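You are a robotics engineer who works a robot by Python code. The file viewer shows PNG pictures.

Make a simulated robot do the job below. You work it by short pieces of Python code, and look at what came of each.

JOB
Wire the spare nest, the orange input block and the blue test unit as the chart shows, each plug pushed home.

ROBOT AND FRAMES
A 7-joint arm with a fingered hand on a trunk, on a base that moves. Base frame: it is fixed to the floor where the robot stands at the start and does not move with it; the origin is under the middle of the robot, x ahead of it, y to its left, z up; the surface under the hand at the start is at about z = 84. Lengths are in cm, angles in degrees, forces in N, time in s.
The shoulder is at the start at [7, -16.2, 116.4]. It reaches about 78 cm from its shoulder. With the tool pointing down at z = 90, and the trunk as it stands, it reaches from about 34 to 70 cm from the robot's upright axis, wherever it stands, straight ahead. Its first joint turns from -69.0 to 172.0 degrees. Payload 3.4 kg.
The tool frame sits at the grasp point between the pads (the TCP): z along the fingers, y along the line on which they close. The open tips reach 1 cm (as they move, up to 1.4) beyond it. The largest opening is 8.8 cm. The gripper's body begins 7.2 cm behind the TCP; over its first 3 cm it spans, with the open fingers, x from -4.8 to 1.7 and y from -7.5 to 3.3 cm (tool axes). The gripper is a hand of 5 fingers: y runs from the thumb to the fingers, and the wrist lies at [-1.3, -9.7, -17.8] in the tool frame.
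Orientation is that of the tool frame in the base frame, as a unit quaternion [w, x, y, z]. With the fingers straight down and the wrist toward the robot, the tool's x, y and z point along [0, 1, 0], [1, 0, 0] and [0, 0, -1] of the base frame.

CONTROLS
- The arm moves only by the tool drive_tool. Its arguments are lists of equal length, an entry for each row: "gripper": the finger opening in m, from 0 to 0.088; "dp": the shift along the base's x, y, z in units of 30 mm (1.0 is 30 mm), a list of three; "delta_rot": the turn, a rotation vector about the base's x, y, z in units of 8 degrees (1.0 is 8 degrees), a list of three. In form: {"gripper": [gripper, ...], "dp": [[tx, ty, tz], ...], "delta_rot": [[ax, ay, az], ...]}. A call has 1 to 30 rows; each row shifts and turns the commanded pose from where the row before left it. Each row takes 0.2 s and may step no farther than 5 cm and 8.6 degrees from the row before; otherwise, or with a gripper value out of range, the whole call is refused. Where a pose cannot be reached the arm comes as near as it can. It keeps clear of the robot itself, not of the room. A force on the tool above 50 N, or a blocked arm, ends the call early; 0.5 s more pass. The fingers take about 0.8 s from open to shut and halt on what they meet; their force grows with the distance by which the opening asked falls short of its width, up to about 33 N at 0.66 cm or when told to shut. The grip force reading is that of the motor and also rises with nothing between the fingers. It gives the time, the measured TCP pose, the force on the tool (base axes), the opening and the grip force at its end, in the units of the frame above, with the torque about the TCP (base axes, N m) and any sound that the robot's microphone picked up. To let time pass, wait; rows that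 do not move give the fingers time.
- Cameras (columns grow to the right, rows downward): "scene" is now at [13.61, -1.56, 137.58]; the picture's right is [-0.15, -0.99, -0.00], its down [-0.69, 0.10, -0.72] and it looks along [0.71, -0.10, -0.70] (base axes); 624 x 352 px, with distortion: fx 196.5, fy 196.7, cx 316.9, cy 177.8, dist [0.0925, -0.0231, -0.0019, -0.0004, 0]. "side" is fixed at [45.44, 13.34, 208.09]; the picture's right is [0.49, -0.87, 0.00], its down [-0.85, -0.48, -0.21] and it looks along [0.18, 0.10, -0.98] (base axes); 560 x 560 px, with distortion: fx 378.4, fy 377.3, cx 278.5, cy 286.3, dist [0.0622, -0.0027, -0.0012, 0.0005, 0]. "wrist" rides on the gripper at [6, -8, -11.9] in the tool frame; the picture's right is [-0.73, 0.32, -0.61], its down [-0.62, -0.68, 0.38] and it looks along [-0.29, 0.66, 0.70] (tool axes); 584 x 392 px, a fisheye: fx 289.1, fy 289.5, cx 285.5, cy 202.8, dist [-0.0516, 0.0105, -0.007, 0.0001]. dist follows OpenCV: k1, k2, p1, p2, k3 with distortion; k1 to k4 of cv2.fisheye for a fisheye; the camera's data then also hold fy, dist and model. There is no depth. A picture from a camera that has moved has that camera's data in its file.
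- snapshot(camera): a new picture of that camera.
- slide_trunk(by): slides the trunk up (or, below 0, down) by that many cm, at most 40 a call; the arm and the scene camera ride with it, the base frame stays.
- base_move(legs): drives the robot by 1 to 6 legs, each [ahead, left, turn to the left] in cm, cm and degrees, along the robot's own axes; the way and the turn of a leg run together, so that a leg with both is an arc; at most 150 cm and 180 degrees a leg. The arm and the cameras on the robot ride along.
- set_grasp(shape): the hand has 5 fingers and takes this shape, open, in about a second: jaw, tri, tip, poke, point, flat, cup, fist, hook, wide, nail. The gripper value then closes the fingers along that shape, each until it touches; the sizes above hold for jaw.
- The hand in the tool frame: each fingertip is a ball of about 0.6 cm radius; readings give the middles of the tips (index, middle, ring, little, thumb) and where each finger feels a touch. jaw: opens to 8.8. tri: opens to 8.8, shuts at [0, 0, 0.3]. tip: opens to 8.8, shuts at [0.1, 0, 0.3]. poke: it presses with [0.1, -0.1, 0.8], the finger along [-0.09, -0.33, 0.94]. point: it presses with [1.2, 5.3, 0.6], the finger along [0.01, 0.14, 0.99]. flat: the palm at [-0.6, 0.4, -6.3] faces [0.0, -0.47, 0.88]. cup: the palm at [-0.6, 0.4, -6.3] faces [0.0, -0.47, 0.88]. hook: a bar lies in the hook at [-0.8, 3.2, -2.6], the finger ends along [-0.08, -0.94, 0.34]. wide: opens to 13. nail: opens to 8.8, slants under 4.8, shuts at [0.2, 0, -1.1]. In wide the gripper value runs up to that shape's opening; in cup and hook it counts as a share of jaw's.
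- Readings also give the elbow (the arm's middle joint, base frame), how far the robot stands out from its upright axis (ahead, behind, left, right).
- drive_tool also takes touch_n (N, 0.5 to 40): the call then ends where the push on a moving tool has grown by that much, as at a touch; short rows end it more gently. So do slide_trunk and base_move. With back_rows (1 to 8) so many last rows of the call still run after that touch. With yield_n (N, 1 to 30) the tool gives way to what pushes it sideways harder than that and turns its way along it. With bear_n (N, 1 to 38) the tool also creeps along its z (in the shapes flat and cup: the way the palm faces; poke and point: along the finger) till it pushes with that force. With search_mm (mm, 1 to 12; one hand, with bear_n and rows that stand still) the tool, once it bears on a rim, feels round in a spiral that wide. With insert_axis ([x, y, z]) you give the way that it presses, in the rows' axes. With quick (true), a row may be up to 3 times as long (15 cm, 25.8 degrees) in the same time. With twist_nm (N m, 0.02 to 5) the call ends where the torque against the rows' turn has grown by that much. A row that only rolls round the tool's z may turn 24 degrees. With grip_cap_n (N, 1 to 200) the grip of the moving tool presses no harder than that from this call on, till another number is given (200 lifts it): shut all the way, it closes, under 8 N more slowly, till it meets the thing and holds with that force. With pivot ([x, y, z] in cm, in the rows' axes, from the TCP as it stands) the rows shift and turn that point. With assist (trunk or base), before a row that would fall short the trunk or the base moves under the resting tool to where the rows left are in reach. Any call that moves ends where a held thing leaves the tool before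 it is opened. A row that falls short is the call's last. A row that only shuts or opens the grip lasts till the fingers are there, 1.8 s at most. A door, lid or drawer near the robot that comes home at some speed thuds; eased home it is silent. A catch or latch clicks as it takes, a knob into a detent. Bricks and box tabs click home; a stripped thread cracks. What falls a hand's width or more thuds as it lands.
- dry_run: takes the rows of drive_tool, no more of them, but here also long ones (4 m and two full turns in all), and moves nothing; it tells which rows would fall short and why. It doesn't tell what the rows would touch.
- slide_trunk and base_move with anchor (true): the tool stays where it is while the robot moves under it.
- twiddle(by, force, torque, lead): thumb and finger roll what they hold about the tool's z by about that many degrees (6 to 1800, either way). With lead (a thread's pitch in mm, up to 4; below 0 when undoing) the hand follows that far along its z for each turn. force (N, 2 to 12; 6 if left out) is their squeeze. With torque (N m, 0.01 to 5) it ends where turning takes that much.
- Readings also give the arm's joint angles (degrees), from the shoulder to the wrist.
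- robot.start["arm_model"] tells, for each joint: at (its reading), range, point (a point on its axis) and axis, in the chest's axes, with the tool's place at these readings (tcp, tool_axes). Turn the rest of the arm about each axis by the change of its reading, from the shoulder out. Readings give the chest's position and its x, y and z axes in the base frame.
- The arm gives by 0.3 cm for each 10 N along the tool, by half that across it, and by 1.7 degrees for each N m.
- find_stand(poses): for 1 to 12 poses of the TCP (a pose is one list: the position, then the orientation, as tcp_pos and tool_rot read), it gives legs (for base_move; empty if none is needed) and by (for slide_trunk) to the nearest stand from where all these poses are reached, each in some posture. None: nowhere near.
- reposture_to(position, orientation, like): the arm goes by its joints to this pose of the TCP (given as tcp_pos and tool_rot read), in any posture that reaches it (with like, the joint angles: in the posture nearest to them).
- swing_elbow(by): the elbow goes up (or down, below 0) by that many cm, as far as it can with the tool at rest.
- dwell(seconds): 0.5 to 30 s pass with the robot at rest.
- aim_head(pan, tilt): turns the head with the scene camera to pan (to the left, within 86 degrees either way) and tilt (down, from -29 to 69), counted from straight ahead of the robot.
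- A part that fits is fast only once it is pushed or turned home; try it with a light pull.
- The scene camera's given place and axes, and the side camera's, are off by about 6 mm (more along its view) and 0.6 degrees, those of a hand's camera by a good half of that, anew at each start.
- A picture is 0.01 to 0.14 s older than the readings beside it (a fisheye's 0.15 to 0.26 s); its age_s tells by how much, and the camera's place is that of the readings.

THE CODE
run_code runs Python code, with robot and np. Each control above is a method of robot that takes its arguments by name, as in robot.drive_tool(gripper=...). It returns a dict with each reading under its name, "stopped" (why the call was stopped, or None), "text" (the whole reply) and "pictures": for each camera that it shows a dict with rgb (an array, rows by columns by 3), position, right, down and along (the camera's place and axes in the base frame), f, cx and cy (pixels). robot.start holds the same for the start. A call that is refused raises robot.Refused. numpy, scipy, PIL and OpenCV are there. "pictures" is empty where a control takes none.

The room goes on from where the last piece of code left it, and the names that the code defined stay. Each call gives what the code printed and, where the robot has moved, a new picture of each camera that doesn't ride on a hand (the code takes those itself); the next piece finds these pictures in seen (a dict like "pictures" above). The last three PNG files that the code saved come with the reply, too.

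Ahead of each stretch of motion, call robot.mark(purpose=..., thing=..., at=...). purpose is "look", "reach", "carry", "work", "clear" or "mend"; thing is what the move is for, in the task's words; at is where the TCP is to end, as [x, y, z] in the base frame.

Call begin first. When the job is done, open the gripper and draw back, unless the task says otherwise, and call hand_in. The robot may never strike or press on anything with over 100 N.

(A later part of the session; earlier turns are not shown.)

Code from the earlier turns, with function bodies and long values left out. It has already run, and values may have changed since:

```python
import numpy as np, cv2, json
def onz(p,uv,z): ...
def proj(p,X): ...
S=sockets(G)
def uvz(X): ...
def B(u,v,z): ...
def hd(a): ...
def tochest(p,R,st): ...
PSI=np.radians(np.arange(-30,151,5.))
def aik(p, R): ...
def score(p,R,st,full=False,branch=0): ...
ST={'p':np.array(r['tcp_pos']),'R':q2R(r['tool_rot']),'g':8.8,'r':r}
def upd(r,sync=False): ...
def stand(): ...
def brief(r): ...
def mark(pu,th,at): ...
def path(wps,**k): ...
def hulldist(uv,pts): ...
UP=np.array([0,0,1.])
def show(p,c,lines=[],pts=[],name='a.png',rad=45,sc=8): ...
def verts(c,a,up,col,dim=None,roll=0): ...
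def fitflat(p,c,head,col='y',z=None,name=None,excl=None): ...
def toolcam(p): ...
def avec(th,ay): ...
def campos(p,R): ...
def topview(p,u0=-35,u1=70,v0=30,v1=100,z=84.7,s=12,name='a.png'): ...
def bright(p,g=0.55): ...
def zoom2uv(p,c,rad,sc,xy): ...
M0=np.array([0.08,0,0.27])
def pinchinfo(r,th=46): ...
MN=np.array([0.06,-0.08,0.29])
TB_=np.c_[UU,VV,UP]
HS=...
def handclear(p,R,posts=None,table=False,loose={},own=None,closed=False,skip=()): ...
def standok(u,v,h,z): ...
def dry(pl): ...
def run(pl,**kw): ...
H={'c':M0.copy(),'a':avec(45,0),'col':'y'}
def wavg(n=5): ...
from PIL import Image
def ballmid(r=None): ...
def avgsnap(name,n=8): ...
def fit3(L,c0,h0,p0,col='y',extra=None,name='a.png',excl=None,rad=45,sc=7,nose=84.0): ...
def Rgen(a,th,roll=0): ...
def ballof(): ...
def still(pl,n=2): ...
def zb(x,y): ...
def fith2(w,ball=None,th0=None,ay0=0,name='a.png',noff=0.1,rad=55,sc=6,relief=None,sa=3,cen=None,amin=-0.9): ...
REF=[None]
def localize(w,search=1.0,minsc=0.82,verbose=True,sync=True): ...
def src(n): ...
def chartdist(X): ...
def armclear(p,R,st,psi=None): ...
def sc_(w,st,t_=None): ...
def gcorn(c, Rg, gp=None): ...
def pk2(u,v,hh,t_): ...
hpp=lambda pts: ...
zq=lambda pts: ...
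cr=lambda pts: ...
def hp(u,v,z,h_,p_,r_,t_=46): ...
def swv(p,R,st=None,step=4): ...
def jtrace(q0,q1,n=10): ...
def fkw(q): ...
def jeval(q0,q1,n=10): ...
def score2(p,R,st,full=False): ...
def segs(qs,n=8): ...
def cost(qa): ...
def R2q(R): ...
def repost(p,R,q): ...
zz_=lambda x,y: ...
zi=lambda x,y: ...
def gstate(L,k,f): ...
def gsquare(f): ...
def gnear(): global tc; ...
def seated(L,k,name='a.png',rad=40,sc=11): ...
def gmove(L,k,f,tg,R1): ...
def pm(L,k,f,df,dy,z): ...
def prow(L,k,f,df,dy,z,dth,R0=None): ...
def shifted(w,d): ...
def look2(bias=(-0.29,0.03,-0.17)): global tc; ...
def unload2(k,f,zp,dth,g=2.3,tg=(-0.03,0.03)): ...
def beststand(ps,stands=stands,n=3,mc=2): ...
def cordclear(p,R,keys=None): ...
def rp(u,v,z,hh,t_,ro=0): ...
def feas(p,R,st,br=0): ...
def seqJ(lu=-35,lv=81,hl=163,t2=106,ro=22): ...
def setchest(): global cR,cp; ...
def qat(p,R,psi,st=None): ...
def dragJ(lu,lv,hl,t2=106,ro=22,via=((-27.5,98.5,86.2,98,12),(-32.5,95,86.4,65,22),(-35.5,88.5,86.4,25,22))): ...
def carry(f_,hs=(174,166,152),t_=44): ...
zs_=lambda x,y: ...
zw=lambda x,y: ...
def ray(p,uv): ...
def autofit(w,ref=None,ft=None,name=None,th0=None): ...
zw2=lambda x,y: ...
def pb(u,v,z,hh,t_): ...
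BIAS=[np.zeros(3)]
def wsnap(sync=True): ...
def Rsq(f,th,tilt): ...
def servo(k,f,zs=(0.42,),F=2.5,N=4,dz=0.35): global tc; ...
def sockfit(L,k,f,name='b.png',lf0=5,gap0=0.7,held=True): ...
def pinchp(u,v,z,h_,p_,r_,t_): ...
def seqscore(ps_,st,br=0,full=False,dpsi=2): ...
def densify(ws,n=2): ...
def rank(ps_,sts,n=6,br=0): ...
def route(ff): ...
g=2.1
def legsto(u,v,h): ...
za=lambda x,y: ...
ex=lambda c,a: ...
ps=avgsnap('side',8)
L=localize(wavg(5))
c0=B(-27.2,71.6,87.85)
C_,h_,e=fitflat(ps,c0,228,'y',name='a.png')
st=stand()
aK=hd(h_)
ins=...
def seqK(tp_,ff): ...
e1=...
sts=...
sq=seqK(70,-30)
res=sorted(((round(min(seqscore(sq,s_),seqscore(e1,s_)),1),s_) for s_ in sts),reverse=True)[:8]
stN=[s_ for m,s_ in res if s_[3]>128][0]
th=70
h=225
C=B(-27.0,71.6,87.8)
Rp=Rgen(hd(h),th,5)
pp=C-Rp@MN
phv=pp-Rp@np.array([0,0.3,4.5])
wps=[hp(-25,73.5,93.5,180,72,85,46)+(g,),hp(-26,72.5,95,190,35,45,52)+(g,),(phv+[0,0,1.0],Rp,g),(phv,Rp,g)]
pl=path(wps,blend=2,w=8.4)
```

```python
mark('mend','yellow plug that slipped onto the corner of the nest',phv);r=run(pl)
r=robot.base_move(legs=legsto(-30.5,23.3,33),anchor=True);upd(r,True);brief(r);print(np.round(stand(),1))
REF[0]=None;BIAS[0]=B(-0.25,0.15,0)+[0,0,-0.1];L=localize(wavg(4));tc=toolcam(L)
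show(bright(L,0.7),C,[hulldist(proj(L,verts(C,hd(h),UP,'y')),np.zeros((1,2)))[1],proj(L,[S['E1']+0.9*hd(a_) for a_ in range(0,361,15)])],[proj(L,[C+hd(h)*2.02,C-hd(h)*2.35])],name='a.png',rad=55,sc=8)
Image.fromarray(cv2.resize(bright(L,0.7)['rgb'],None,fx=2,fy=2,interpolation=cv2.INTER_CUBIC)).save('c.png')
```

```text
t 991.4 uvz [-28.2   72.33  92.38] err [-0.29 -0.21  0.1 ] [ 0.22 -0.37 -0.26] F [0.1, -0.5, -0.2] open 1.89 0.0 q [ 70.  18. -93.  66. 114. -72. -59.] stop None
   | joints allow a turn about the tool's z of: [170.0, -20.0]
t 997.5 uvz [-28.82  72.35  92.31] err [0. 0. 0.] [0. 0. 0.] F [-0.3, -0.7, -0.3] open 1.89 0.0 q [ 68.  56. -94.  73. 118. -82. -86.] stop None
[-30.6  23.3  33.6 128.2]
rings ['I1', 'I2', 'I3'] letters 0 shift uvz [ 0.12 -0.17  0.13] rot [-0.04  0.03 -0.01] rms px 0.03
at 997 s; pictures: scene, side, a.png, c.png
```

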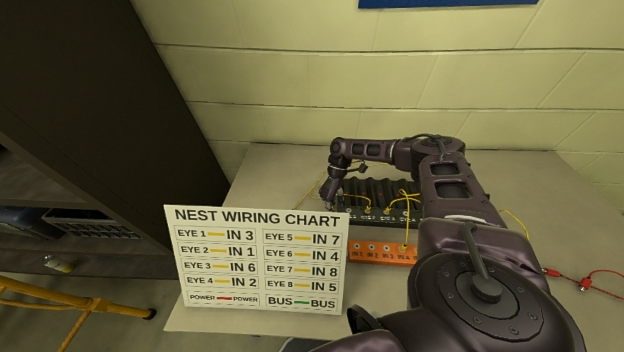

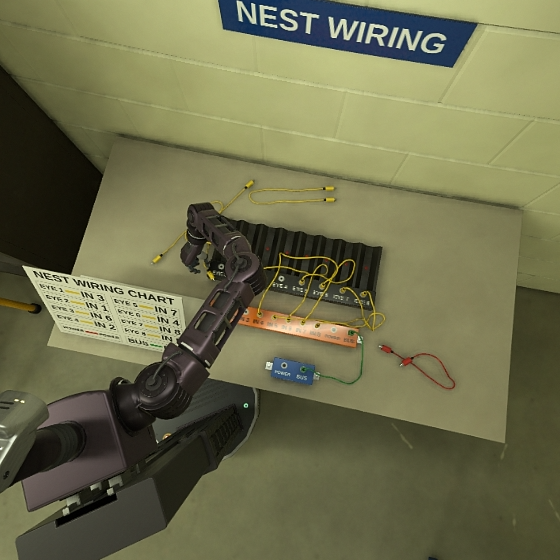

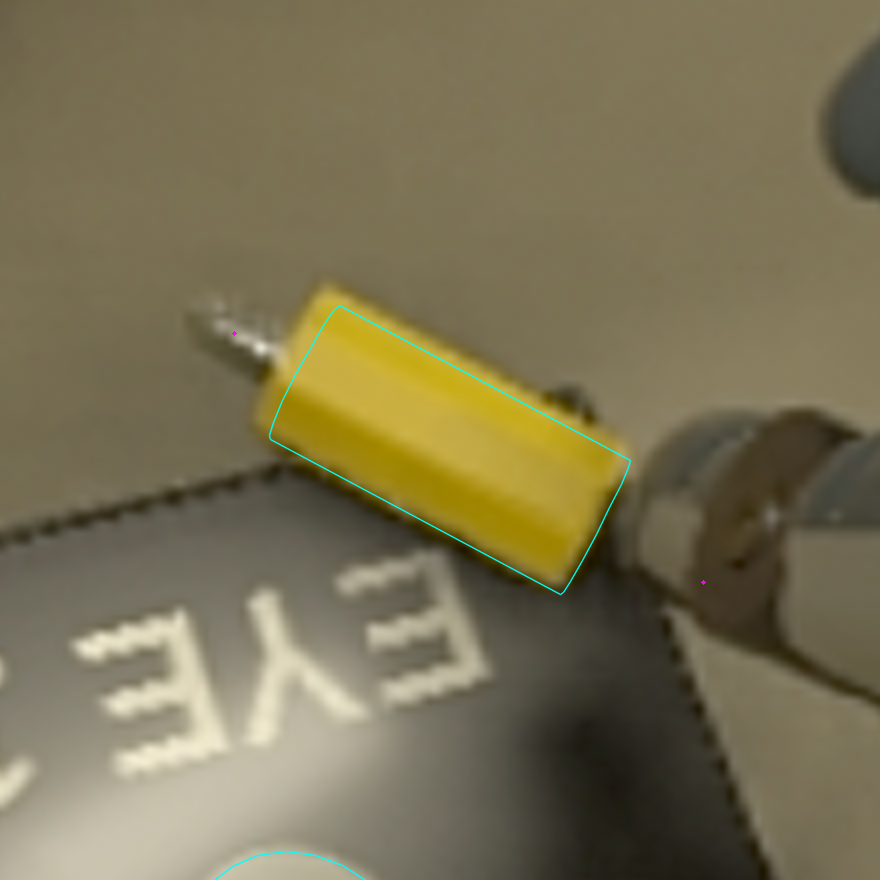

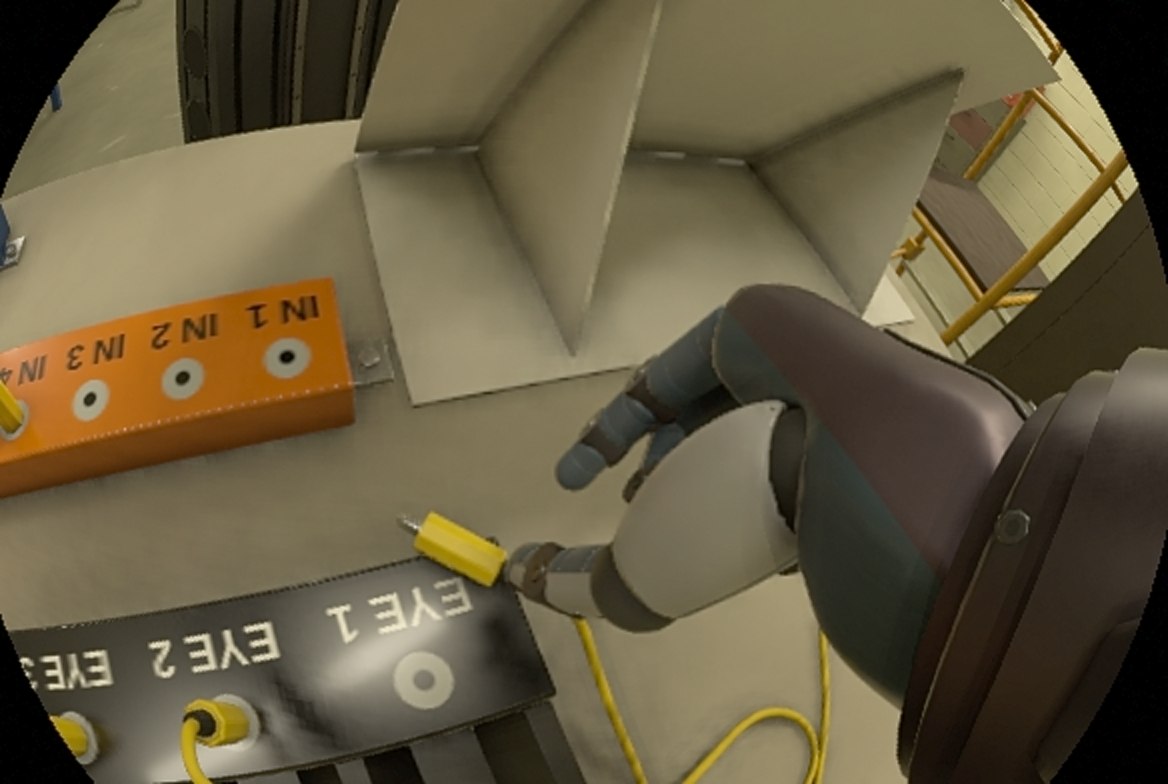

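```python
L=localize(wavg(5),minsc=0.55);tc=toolcam(L)
za=lambda x,y:zoom2uv(L,C,55,8,(x,y));bw=za(215,322)
ex=lambda c,a:list((proj(L,c+a*2.02)[0]-bw)/0.7)+[np.degrees(np.arcsin(a[2]))/1.5,(c[2]-87.83)/0.05]+list((proj(ps,c)[0]-proj(ps,C_)[0])/0.6)
c,a,x=fit3(L,C,h,0,extra=ex,nose=None,name='a.png')
print(uvz(onz(L,np.array([424,681])/2-0.25,87.16)[0]),uvz(S['E1']))
print(feas(c-Rp@MN,Rp,stand()),ST['r']['elbow'])
```

```text
rings ['I1', 'I2', 'I3'] letters 0 shift uvz [ 0.12 -0.17  0.13] rot [-0.04  0.03 -0.01] rms px 0.03
centre [-26.94  71.48  87.86] head 226.1 pitch 0.7 W 1.36 cost 10.3
[-24.47  75.28  87.16] [-24.47  75.22  87.16]
[(100, [65, 54, -99, 68, 121, -77, -92]), (105, [69, 54, -107, 68, 126, -74, -94]), (110, [73, 53, -114, 68, 130, -72, -96]), (115, [77, 52, -122, 68, 135, -69, -98]), (119, [81, 50, -128, 68, 140, -67, -100]), (125, [83, 49, -135, 68, 145, -66, -103]), (130, [86, 47, -141, 68, 150, -64, -106])] [60.02, 30.55, 120.74]
at 997 s; pictures: a.png
```

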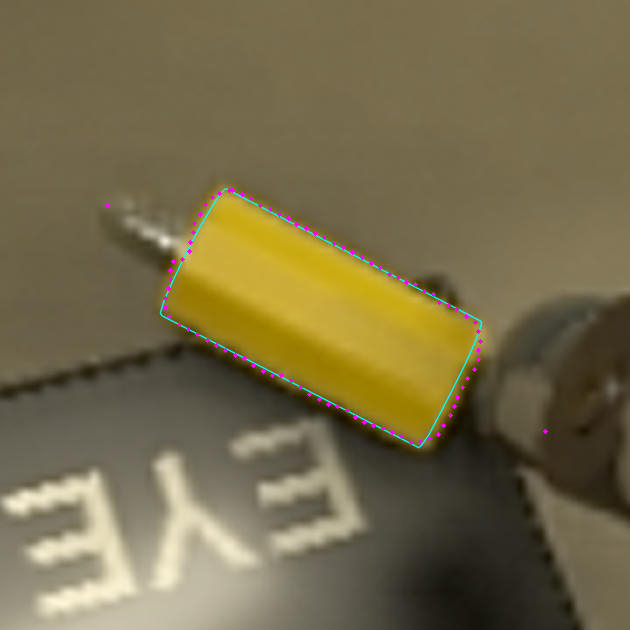

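```python
C,h,th=c.copy(),226.0,72;Rp=Rgen(hd(h),th,1);mc=np.array([0.06,-0.08,0.3]);pp=C-hd(h)*0.25-Rp@mc
mark('reach','yellow plug',pp)
r=run(still(path([(pp-Rp@np.array([0,0,1.0])+[0,0,0.2],Rp,g)],v=1.6),1))
L=localize(wavg(2),minsc=0.7)
r=run(still(path([(pp+[0,0,0.08],Rp,g)],v=0.5)),touch_n=2.5)
L=localize(wavg(2),minsc=0.7);d=L['t']+L['Rt']@mc-(C-hd(h)*0.25);print('rel',uvz(d),r['fingertips'][0],r['fingertips'][4])
show(bright(L,0.7),C,[hulldist(proj(L,verts(C,hd(h),UP,'y')),np.zeros((1,2)))[1]],[proj(L,[C+hd(h)*2.02])],name='a.png',rad=55,sc=8)
```

```text
t 998.5 uvz [-27.17  71.78  89.34] err [-0.   -0.37  0.06] [0.01 0.04 0.  ] F [0.7, -0.7, 0.5] open 1.89 0.0 q [  67.   56. -100.   68.  126.  -78.  -96.] stop None
   | joints allow a turn about the tool's z of: [200.0, -20.0]
rings ['E1', 'I1', 'I2', 'I3'] letters 0 shift uvz [-0.09 -0.04  0.03] rot [-0.06 -0.01 -0.06] rms px 0.09
t 999.9 uvz [-26.84  71.62  88.46] err [ 0.06 -0.46  0.25] [0.01 0.04 0.  ] F [-0.4, 1.3, 0.6] open 1.92 0.0 q [  66.   55. -100.   67.  126.  -77.  -98.] stop stopped in row 5: the force on the tool changed by as much as was asked; the commanded pose now lies on the row's line, as far along as the tool got
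   | mean force: [0.09, 0.16, 4.06]
   | joints allow a turn about the tool's z of: [200.0, -20.0]
   | stopped in row 5: the force on the tool changed by as much as was asked; the commanded pose now lies on the row's line, as far along as the tool got
rings ['E1', 'I1', 'I2', 'I3'] letters 0 shift uvz [-0.11 -0.03 -0.06] rot [ 0.03 -0.04  0.13] rms px 0.05
rel [0.01 0.11 0.19] [0.02, 1.62, 0.45] [0.07, -1.75, 0.28]
at 1000 s; pictures: scene, side, a.png
```

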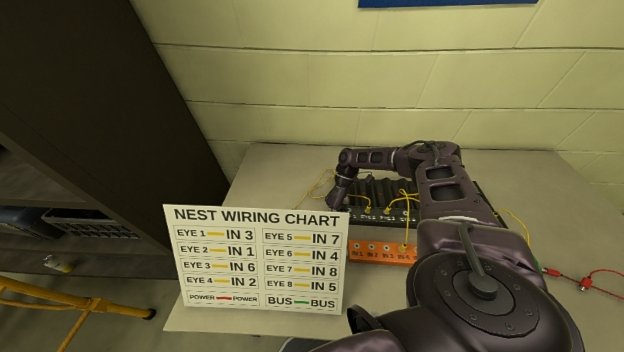

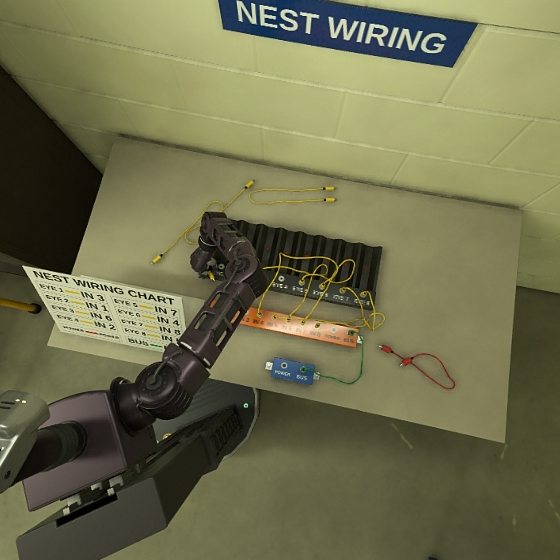

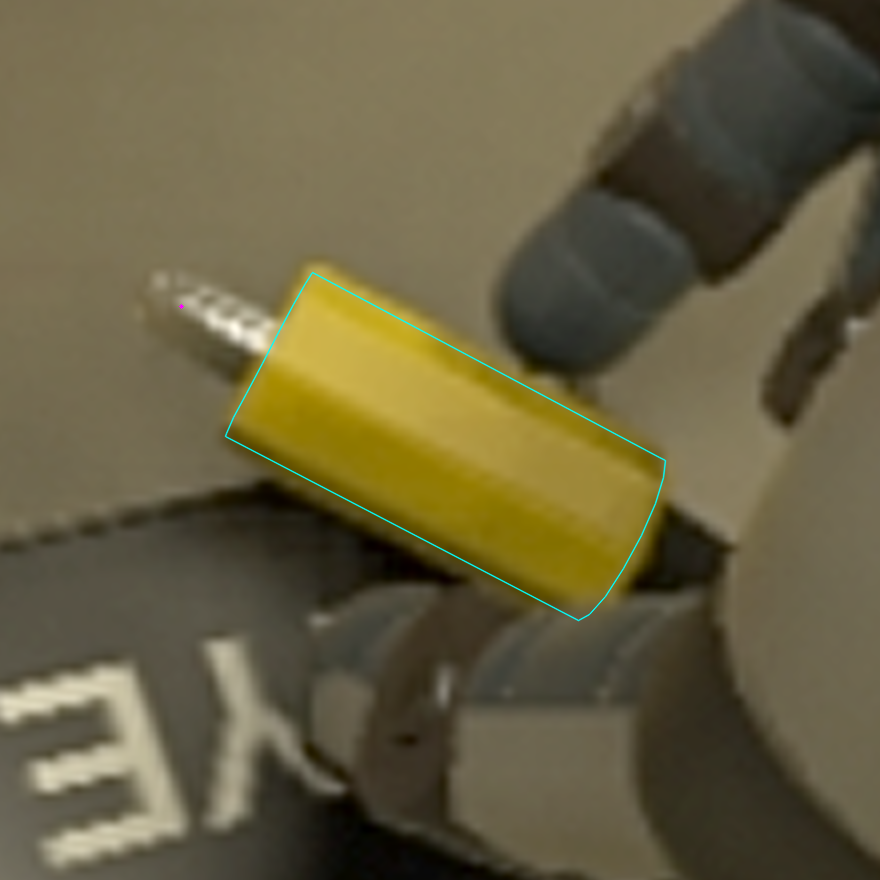

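```python
p1=ST['p']-np.r_[d[:2],0.06]
r=run([(p1,Rp,g)]+[(p1,Rp,0)]*3,bear_n=2.2,insert_axis=[0,0,-1],grip_cap_n=4.0);pinchinfo(r,th)
L=localize(wavg(3),minsc=0.7);tc=toolcam(L);print('pinch rel plug',uvz(L['t']+L['Rt']@ballmid()-C))
show(bright(tc,0.7),M0+avec(60,0)*1.0,[],[],'b.png',rad=55,sc=8)
```

```text
t 1001.4 uvz [-27.01  71.46  88.48] err [-0.14 -0.34  0.22] [-0.09 -0.02  0.02] F [0.2, 0.0, 0.1] open 0.75 3.2 q [  66.   55. -100.   68.  125.  -77.  -97.] stop None
   | mean force: [0.32, 0.18, 1.57]
   | touch: [[0.12, 0.62, 0.38], -, -, -, [0.03, -0.96, 0.51]]
   | joints allow a turn about the tool's z of: [200.0, -20.0]
   index centre f 0.07 y 1.03 a 0.00 contact-centre f 0.02 y -0.41 a 0.07
   thumb centre f 0.02 y -1.38 a 0.09 contact-centre f 0.22 y 0.42 a -0.06
rings ['E1', 'I1', 'I2', 'I3'] letters 0 shift uvz [-0.06 -0.07  0.  ] rot [-0.   -0.01  0.02] rms px 0.02
pinch rel plug [-0.06  0.15  0.16]
at 1001 s; pictures: scene, side, b.png
```

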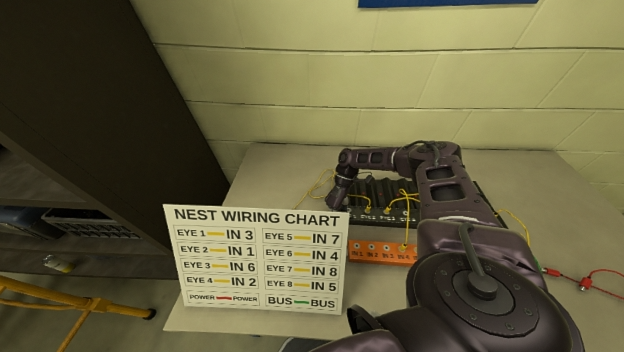

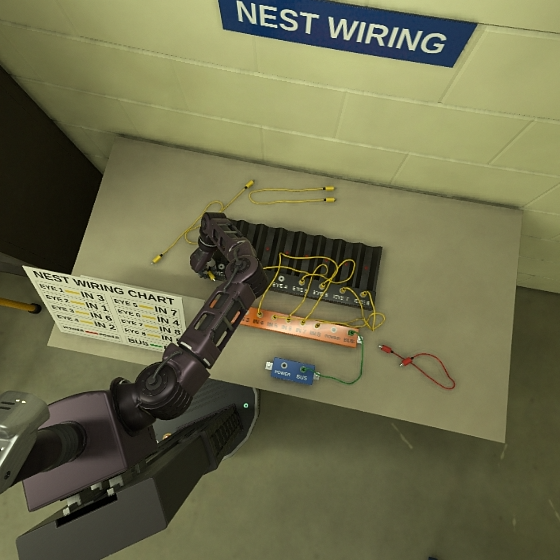

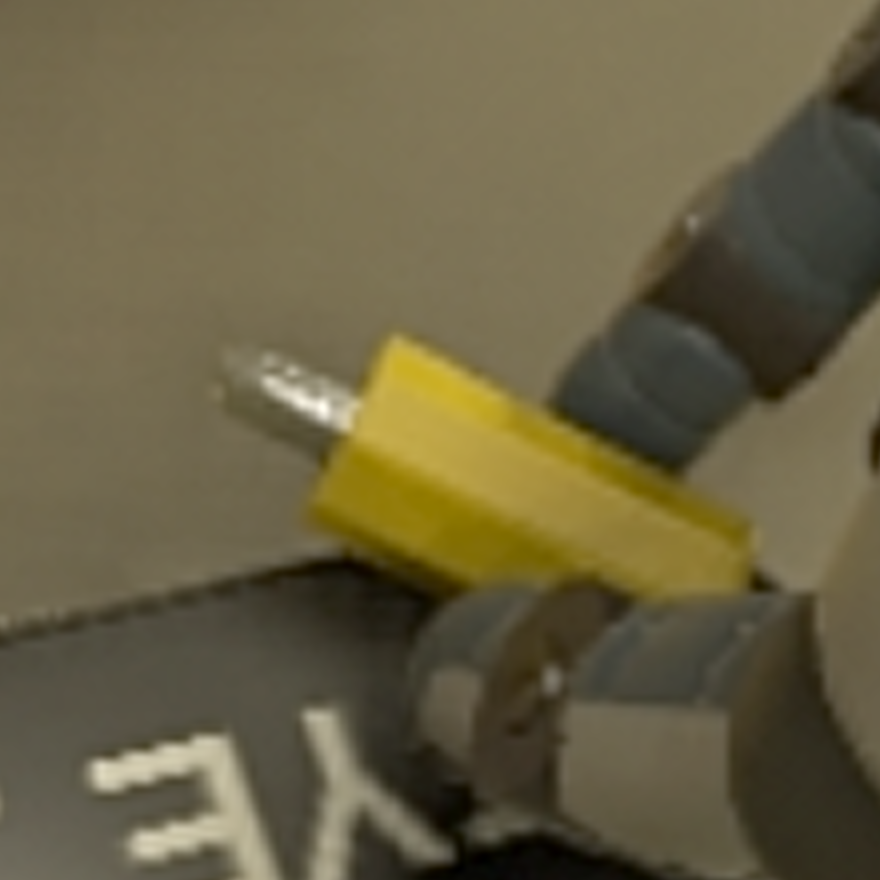

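```python
bm=np.array([0.08,-0.12,0.32])
wps=[pb(-27.2,71.2,88.7,223,72),pb(-27.2,67,89,206,71),pb(-24,62.8,88.7,188,69),pb(-21.6,61.2,87.85,177,65),pb(-20,61,87.78,171,53),pb(-19,61,87.76,168,42)]
pl=still(path(wps,blend=1.0,v=2.4,w=8));print(len(pl),[handclear(p,R,closed=True)[0] for p,R,_ in pl],[(i,cordclear(p,R)) for i,(p,R,_) in enumerate(pl) if cordclear(p,R)])
assert dry(pl)
mark('carry','yellow plug to IN3',pl[-1][0])
r=run(pl,grip_cap_n=4.2);th=44;pinchinfo(r,th);REF[0]=None
L=localize(wavg(4));tc=toolcam(L);print(uvz(L['t']+L['Rt']@ballmid()))
show(bright(tc,0.8),M0+avec(46,0)*1.2,[],[],'b.png',rad=55,sc=8)
Image.fromarray(cv2.resize(L['rgb'],None,fx=2,fy=2,interpolation=cv2.INTER_CUBIC)).save('c.png')
topview(avgsnap('side',5),u0=-55,u1=0,v0=55,v1=110,z=85.5,s=16,name='a.png')
```

```text
13 [0.8, 1.4, 2.9, 1.9, 1.1, 0.8, 0.3, 0.2, 0.1, 0.1, 0.1, 0.1, 0.1] [(9, [('D', 'wrist', 0.4)]), (10, [('D', 'wrist', -0.4)]), (11, [('D', 'wrist', -0.4)]), (12, [('D', 'wrist', -0.4)])]
t 1004.5 uvz [-18.77  61.39  88.2 ] err [ 0.17 -0.25  0.29] [0.07 0.1  0.09] F [0.2, 0.8, 2.0] open 0.64 3.2 q [ 42.  77. -98.  79. 163. -62. -78.] stop None
   | mean force: [0.05, 0.36, 1.8]
   | touch: [[0.08, 0.64, 0.37], -, -, -, [-0.05, -0.89, 0.46]]
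   | joints allow a turn about the tool's z of: [40.0, -20.0]
   index centre f 0.06 y 1.03 a 0.04 contact-centre f 0.01 y -0.39 a 0.04
   thumb centre f -0.01 y -1.13 a 0.02 contact-centre f 0.23 y 0.24 a 0.03
no rings
[-19.01  61.28  87.89]
at 1004 s; pictures: scene, side, b.png, c.png, a.png
```

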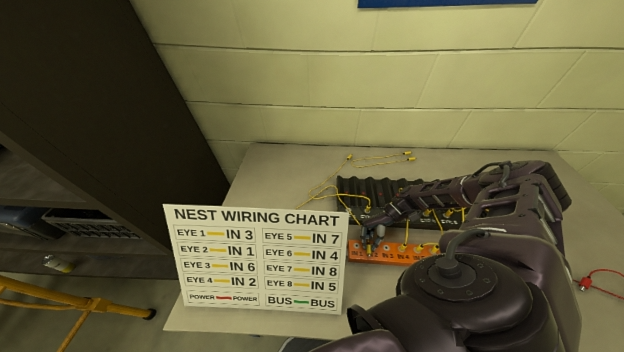

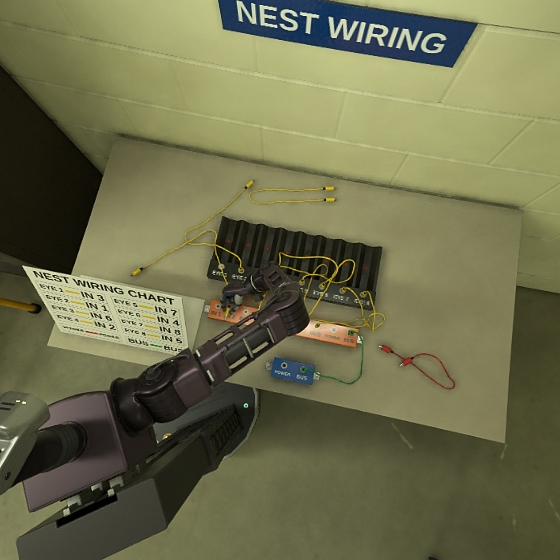

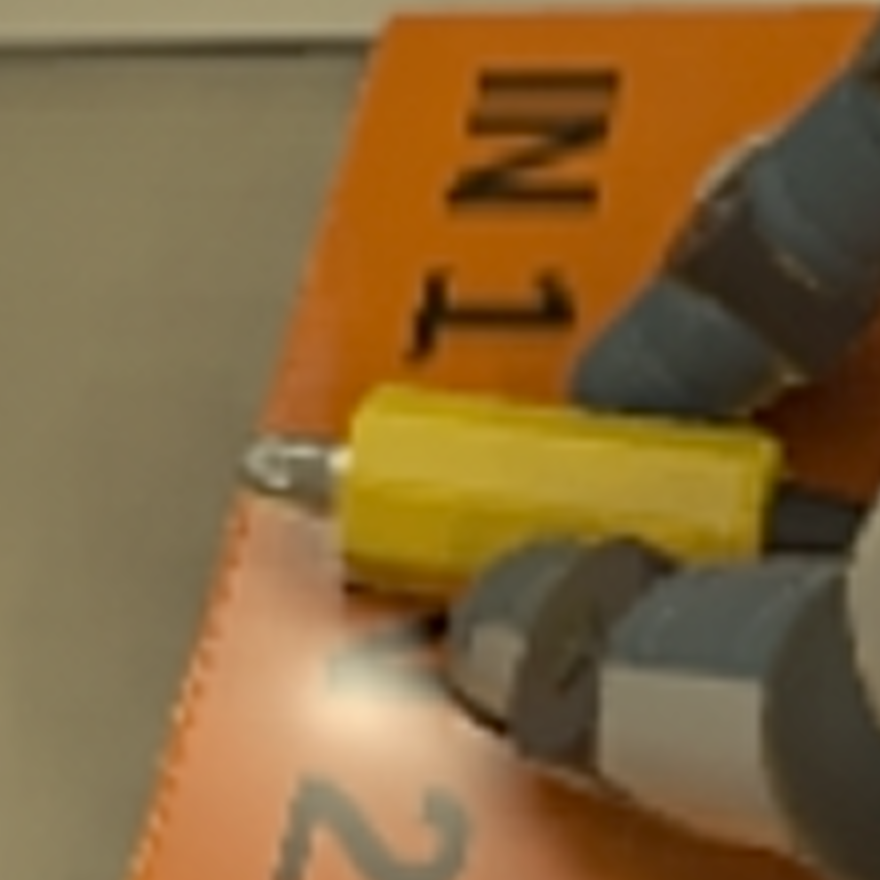

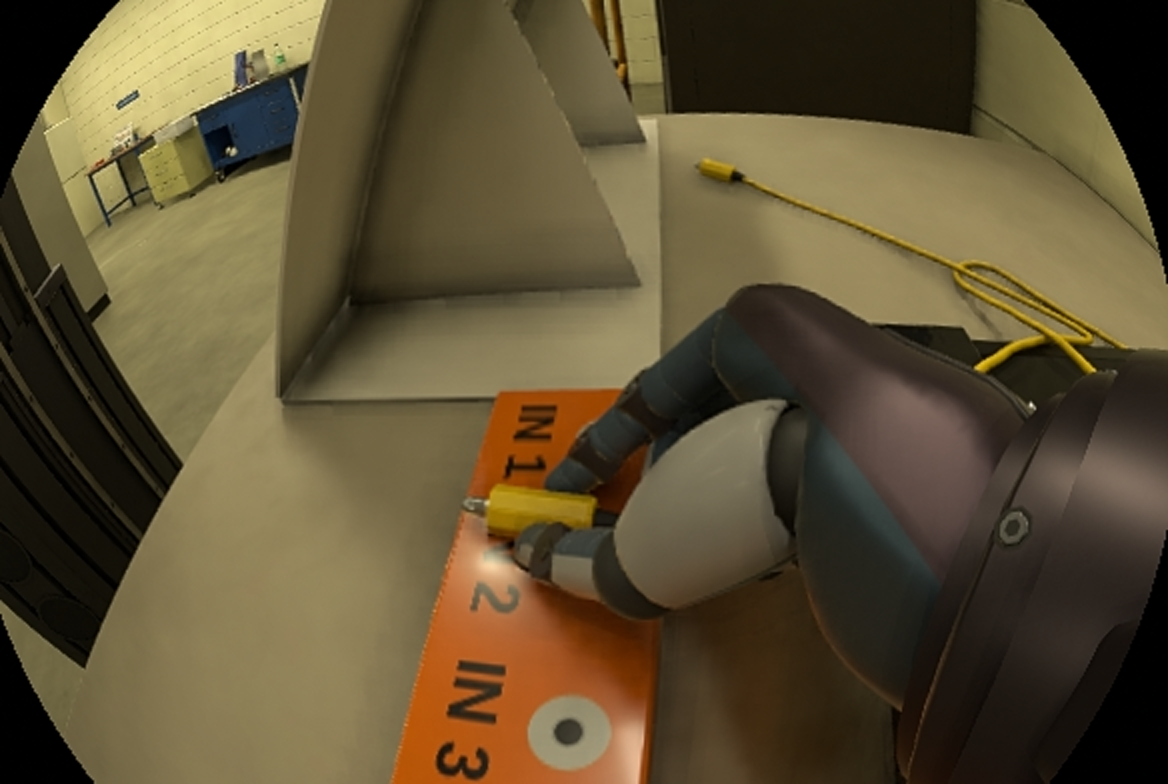

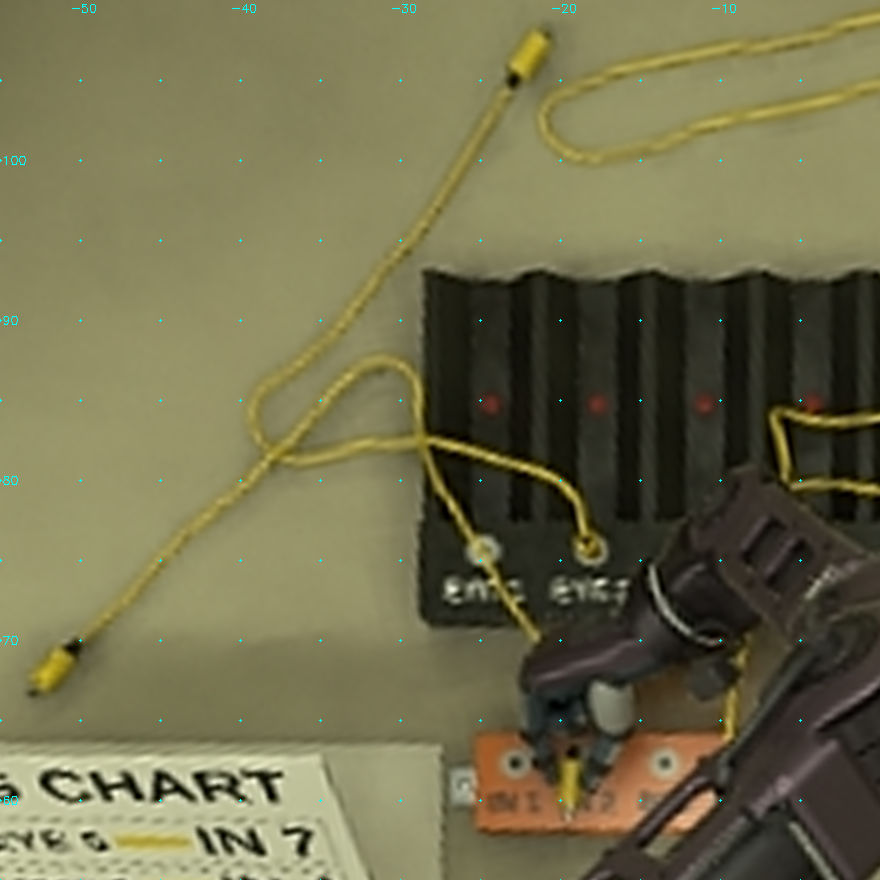

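```python
H['c']=ballmid()+avec(44,0)*0.2;H['a']=avec(44,0);x=fith2(L,ball=zb(276,466),th0=44,ay0=-3,name='a.png',noff=0.05,sa=4);Href=(H['c'].copy(),H['a'].copy())
def seqI3(ff,t_=43): return densify([hp(-19,61.2,87.85,168,0,0,42),hp(-16.5,61.3,89,150,8,0,42),hp(-14.5,61.5,90.3,ff+184,35,0,t_),hp(-13.3,62.15,90.5,ff+180,90,0,t_),hp(-13.3,62.15,88.3,ff+180,90,0,t_)],3)
for ff in (-40,-48,-55,-62):
    m,o=seqscore(seqI3(ff),stand(),full=True,dpsi=2);p,R=seqI3(ff)[-4];print(ff,round(m),[a_ for a_,_ in o],o[-1][1],armclear(p,R,stand(),o[-1][0]),min(handclear(p,R,closed=True) for p,R in seqI3(ff)[2:]),[(i,cordclear(p,R)) for i,(p,R) in enumerate(seqI3(ff)) if cordclear(p,R)])
o=aik(*tochest(ST['p'],ST['R'],stand()));print(ST['r']['elbow'],[(int(np.degrees(PSI[i])),round(float(o[2][i,2]+stand()[3]),1),o[0][i].round().astype(int).tolist()) for i in range(len(PSI)) if 60<np.degrees(PSI[i])<125][::2])
```

```text
in hand c [ 0.24 -0.16  0.62] theta 47.0 ay -8.3 W 1.35 cost 6.2 along 0.34
-40 9 [105, 95, 85, 75, 65, 55, 50, 45, 40, 30, 30, 30, 30] [-49, 6, 25, 132, 7, -35, -37] 10.5 (0.6, 'itip/0') [(0, [('D', 'wrist', -0.3)]), (1, [('D', 'flange', -1.8)]), (2, [('D', 'flange', -2.4)]), (3, [('D', 'flange', -1.4)]), (4, [('D', 'palm', 0.4)])]
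-48 8 [105, 95, 85, 75, 65, 55, 45, 45, 35, 30, 30, 30, 30] [-49, 9, 19, 134, -12, -42, -15] 8.7 (0.6, 'itip/0') [(0, [('D', 'wrist', -0.3)]), (1, [('D', 'flange', -1.8)]), (2, [('D', 'flange', -2.4)]), (3, [('D', 'flange', -1.4)]), (4, [('D', 'palm', 0.3)])]
-55 6 [105, 95, 85, 75, 65, 55, 45, 45, 35, 25, 25, 25, 25] [-46, 8, 17, 134, -20, -48, -8] 7.0 (0.6, 'itip/0') [(0, [('D', 'wrist', -0.3)]), (1, [('D', 'flange', -1.8)]), (2, [('D', 'flange', -2.4)]), (3, [('D', 'flange', -1.4)]), (4, [('D', 'palm', 0.2)])]
-62 4 [105, 95, 85, 75, 65, 55, 45, 40, 35, 25, 25, 25, 25] [-44, 11, 12, 134, -28, -58, 3] 5.3 (0.6, 'itip/0') [(0, [('D', 'wrist', -0.3)]), (1, [('D', 'flange', -1.8)]), (2, [('D', 'flange', -2.4)]), (3, [('D', 'flange', -1.4)]), (4, [('D', 'palm', 0.1)])]
[56.78, 17.29, 120.63] [(65, 110.2, [-14, 55, -2, 78, 115, -85, -52]), (75, 112.4, [-13, 61, -11, 78, 123, -79, -55]), (85, 114.5, [-9, 66, -23, 78, 132, -74, -59]), (95, 116.6, [-1, 71, -39, 78, 141, -69, -64]), (105, 118.5, [14, 75, -61, 78, 150, -65, -71]), (115, 120.2, [37, 76, -92, 78, 161, -62, -77])]
at 1004 s; pictures: a.png
```

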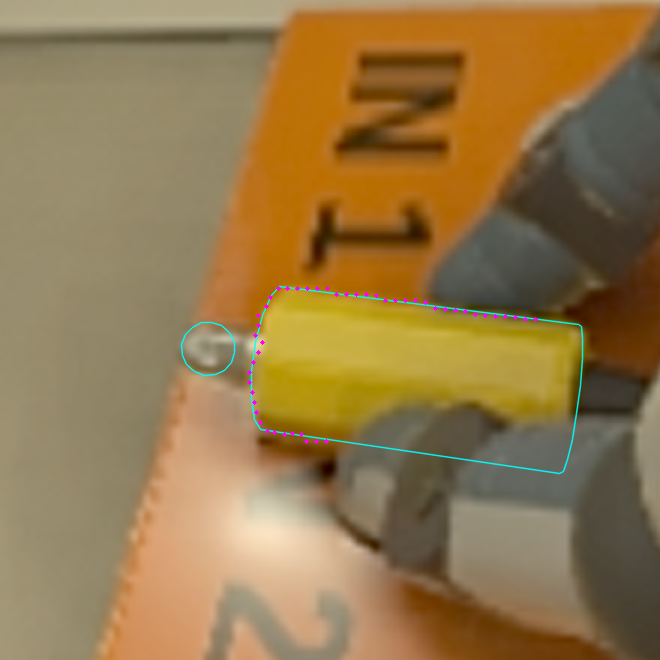

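```python
r=robot.swing_elbow(by=-7.5);upd(r,True);brief(r);pinchinfo(r,th)
L=localize(wavg(3),minsc=0.6);tc=toolcam(L);ok,c,a,s=autofit(L,th0=0.1,name='a.png');print(ok,s.x,s.cost)
k='I3'
def erectI(k,f,th,tilt,w0,gap=1.15,df=0.1):
    Rh=Rsq(f,th,tilt);ph=S[k]+[0,0,gap]-Rh@ballof()+hd(f)*df
    return still(path([q+(0,) for q in w0]+[(ph+[0,0,0.4],Rh,0),(ph,Rh,0)],blend=1.5,w=8.4,v=3.5),1),ph,Rh
for f in (-52,-58):
    pl,ph,Rh=erectI(k,f,45,5,[hp(-18.8,61,90,152,12,0,43),hp(-16.8,61,91,f+190,36,0,44),hp(-14.3,61.6,91,f+181,66,0,45)])
    print(f,len(pl),dry(pl),min(handclear(p,R,closed=True) for p,R,_ in pl[1:]),[(i,cordclear(p,R)) for i,(p,R,_) in enumerate(pl) if cordclear(p,R)],min((chartdist((p+HS[:,:3]@R.T)@TB_)-HS[:,3]).min().round(1) for p,R,_ in pl))
    print([(s_,q[3],q[5]) for s_,q in feas(ph,Rh,stand())][::2],armclear(ph,Rh,stand(),50))
print([round(float((p+R@ballof())[2]-86.97),1) for p,R,_ in pl])
```

```text
t 1006.5 uvz [-18.73  61.42  88.24] err [0. 0. 0.] [0. 0. 0.] F [1.1, 0.8, 2.5] open 0.46 4.2 q [-12.  65. -17.  79. 128. -75. -57.] stop None
   | touch: [[-0.05, 0.8, 0.49], -, -, -, [0.03, -0.86, 0.43]]
   index centre f 0.12 y 0.89 a 0.14 contact-centre f 0.13 y -0.09 a -0.07
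   thumb centre f -0.01 y -1.13 a 0.02 contact-centre f 0.15 y 0.27 a 0.06
rings ['I1', 'I3'] letters 0 shift uvz [-0.06 -0.13 -0.26] rot [-0.01  0.    0.18] rms px 0.16
True [ 2.15  0.    0.02  0.02 -0.04  1.35] 10.856813802742572
-52 16 True (0.9, 'itip/0') [(0, [('D', 'flange', -0.4)]), (1, [('D', 'flange', -0.7)]), (2, [('D', 'flange', -0.0)])] 5.2
[(-10, 136, -40), (0, 136, -38), (10, 136, -37), (20, 136, -39), (29, 136, -42), (40, 136, -47), (50, 136, -52), (59, 136, -58), (70, 136, -64), (80, 136, -70), (90, 136, -77)] 8.0
-58 17 True (0.9, 'itip/0') [(0, [('D', 'flange', -0.4)]), (1, [('D', 'flange', -0.8)]), (2, [('D', 'flange', -0.1)])] 5.2
[(-10, 137, -39), (0, 137, -40), (10, 137, -43), (20, 137, -47), (29, 137, -51), (40, 137, -57), (50, 137, -63), (59, 137, -69), (70, 137, -75)] 6.5
[1.0, 1.5, 2.2, 2.6, 2.6, 2.6, 2.6, 2.5, 2.3, 2.1, 2.0, 1.8, 1.7, 1.6, 1.6, 1.1, 1.1]
at 1007 s; pictures: scene, side, a.png
```

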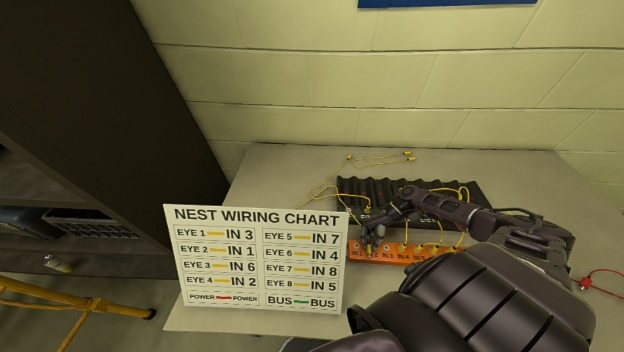

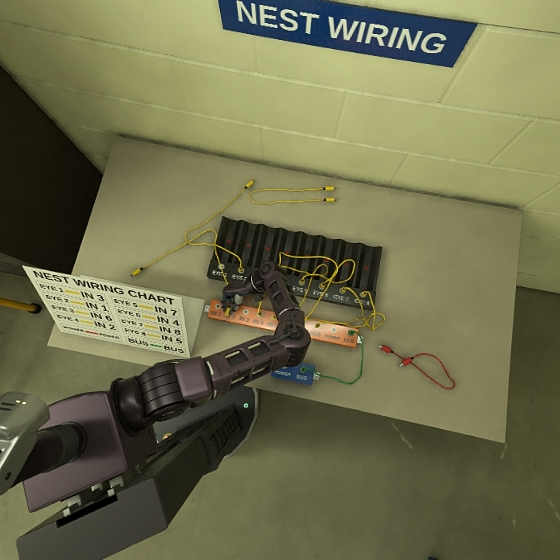

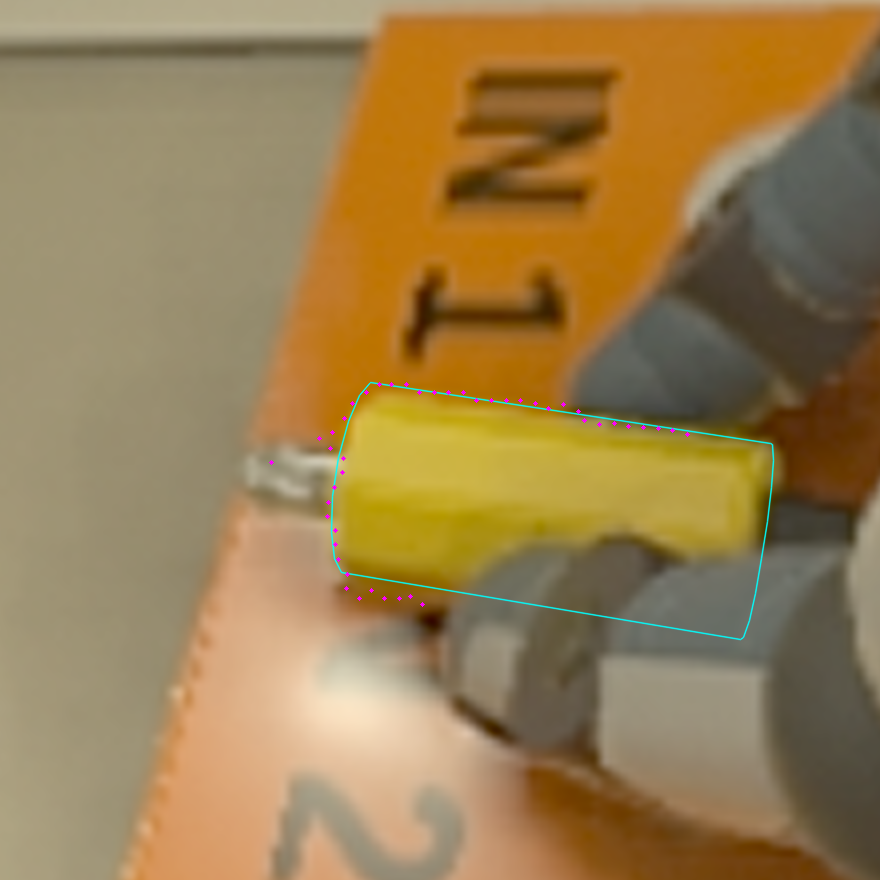

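```python
r=run([(ST['p']+[0,0,0.5],ST['R'],0)]*3,grip_cap_n=4.2);pinchinfo(r,th)
L=localize(wavg(3),minsc=0.6);tc=toolcam(L);show(bright(tc,0.8),M0+avec(46,0)*1.2,[],[],'b.png',rad=55,sc=8);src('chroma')
```

```text
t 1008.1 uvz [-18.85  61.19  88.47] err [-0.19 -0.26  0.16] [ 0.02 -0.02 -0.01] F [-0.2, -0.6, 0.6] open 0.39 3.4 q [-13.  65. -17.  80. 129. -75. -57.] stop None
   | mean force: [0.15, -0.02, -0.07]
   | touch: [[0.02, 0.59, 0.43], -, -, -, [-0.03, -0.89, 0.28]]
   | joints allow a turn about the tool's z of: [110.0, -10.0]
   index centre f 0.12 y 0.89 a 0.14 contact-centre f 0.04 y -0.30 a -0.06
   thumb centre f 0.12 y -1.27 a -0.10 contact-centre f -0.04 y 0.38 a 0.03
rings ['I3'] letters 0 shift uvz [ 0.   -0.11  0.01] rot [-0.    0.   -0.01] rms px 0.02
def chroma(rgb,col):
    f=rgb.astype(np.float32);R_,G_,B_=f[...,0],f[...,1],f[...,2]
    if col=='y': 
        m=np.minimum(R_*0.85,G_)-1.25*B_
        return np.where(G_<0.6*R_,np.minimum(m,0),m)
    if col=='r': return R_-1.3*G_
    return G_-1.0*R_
at 1008 s; pictures: scene, side, b.png
```

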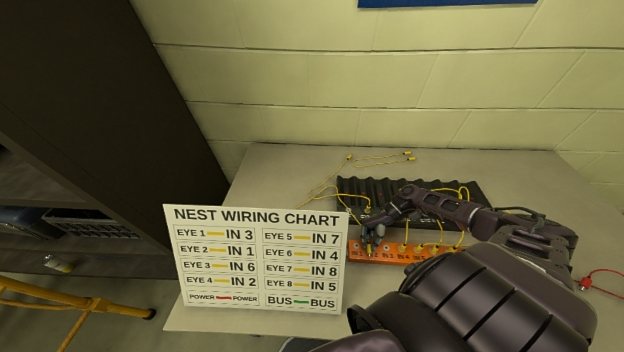

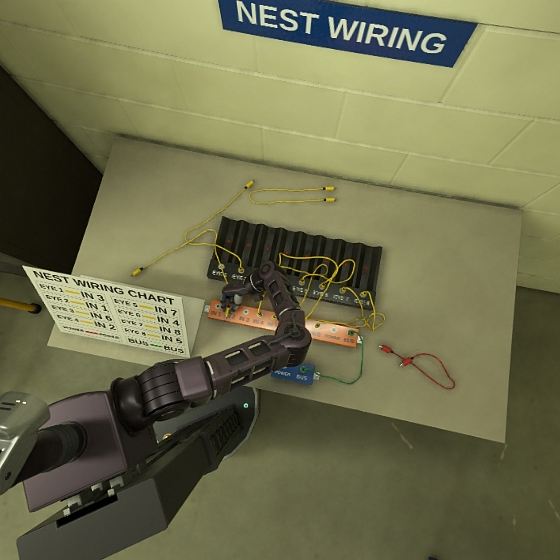

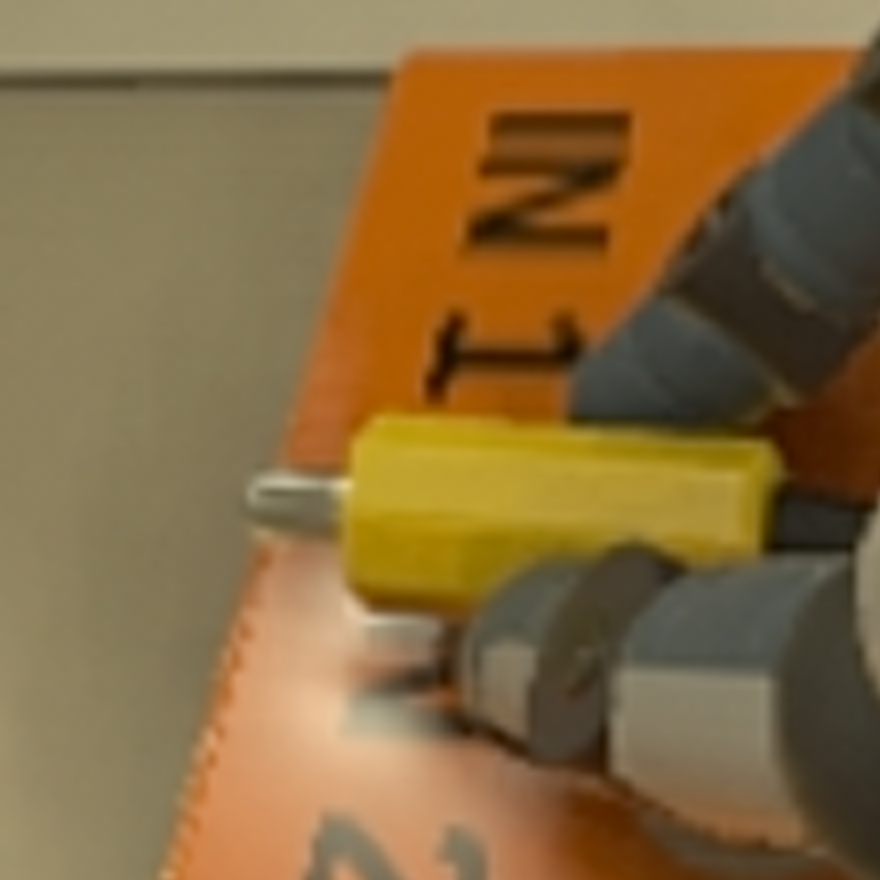

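```python
x=fith2(L,ball=zb(282,502),th0=46,ay0=-10,name=None,noff=0.05,sa=4);Href=(H['c'].copy(),H['a'].copy())
f,th=-57,45;tl=float(np.clip(-x[4]*0.6,0,7))
pl,ph,Rh=erectI(k,f,th,tl,[hp(-18.8,61,90,152,12,0,43),hp(-16.8,61,91,f+190,36,0,44),hp(-14.3,61.6,91,f+181,66,0,45)],gap=1.25)
print(tl,uvz(Rh@H['a']),campos(ph-[0,0,2.4],Rh));assert abs(x[3]-46)<8 and dry(pl)
REF[0]=None;BIAS[0]=B(-0.28,0.05,0)+[0,0,-0.2];SV=[]
mark('carry','yellow plug to IN3',ph)
r=run(pl,grip_cap_n=4.6)
L=servo(k,f,F=1.8,N=4.8,dz=0.3)
for i,(w_,r_) in enumerate(SV[-2:]): autofit(w_,ft=r_['fingertips'],name='bc'[i]+'.png')
```

```text
in hand c [ 0.16 -0.25  0.61] theta 43.6 ay -10.2 W 1.35 cost 5.2 along 0.29
6.090353421375903 [ 0.06 -0.05 -1.  ] [-20.    47.24  91.96]
t 1011.9 uvz [-13.37  61.93  91.05] err [-0.25 -0.39  0.25] [ 0.42 -0.09 -0.42] F [0.1, 0.2, -0.7] open 0.38 3.1 q [-49.  10.  14. 137. -32. -48.   6.] stop None
   | touch: [[0.04, 0.64, 0.39], -, -, -, [-0.11, -0.78, 0.28]]
   | joints allow a turn about the tool's z of: [10.0, -110.0]
rings ['E1', 'I1', 'I2', 'I3'] letters 0 shift uvz [-0.09  0.08 -0.04] rot [-0.09 -0.01 -0.02] rms px 0.10
t 1011.9 pivot 3.4 lean f 2 y 4 ball [-0.12 -0.11  1.15] cost 5.6
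t 1012.8 uvz [-13.3   62.28  90.1 ] err [ 0.08 -0.38  0.08] [ 0.15  0.06 -0.1 ] F [-0.1, 0.2, 0.3] open 0.38 2.8 q [-49.  11.  13. 135. -33. -47.   8.] stop None
   | touch: [[0.0, 0.53, 0.38], -, -, -, [-0.08, -0.79, 0.27]]
   | joints allow a turn about the tool's z of: [10.0, -110.0]
rings ['E1', 'I1', 'I2'] letters 8 shift uvz [-0.02  0.05 -0.04] rot [-0.07 -0.02 -0.04] rms px 0.13
t 1012.8 pivot 4.1 lean f 3 y 4 ball [0.08 0.03 0.27] cost 7.4
t 1014.0 uvz [-13.52  62.31  89.86] err [ 0.   -0.16  0.29] [ 0.09 -0.09  0.08] F [-1.0, -0.3, 2.2] open 0.43 4.7 q [-48.  11.  13. 134. -34. -47.   8.] stop None
   | mean force: [0.09, 0.18, 2.44]
   | touch: [[-0.01, 0.57, 0.37], -, -, -, [-0.13, -0.82, 0.28]]
   | joints allow a turn about the tool's z of: [10.0, -110.0]
   index centre f 0.12 y 0.89 a 0.13 contact-centre f 0.01 y -0.32 a -0.13
   thumb centre f 0.16 y -1.16 a -0.13 contact-centre f 0.00 y 0.34 a -0.01
rings ['I1', 'I2'] letters 8 shift uvz [ 0.    0.02 -0.08] rot [-0.03 -0.02 -0.01] rms px 0.07
F [-0.05  0.2   2.44] pinch [0.01 0.33 2.4 ]
at 1014 s; pictures: scene, side, a.png, b.png, c.png
```

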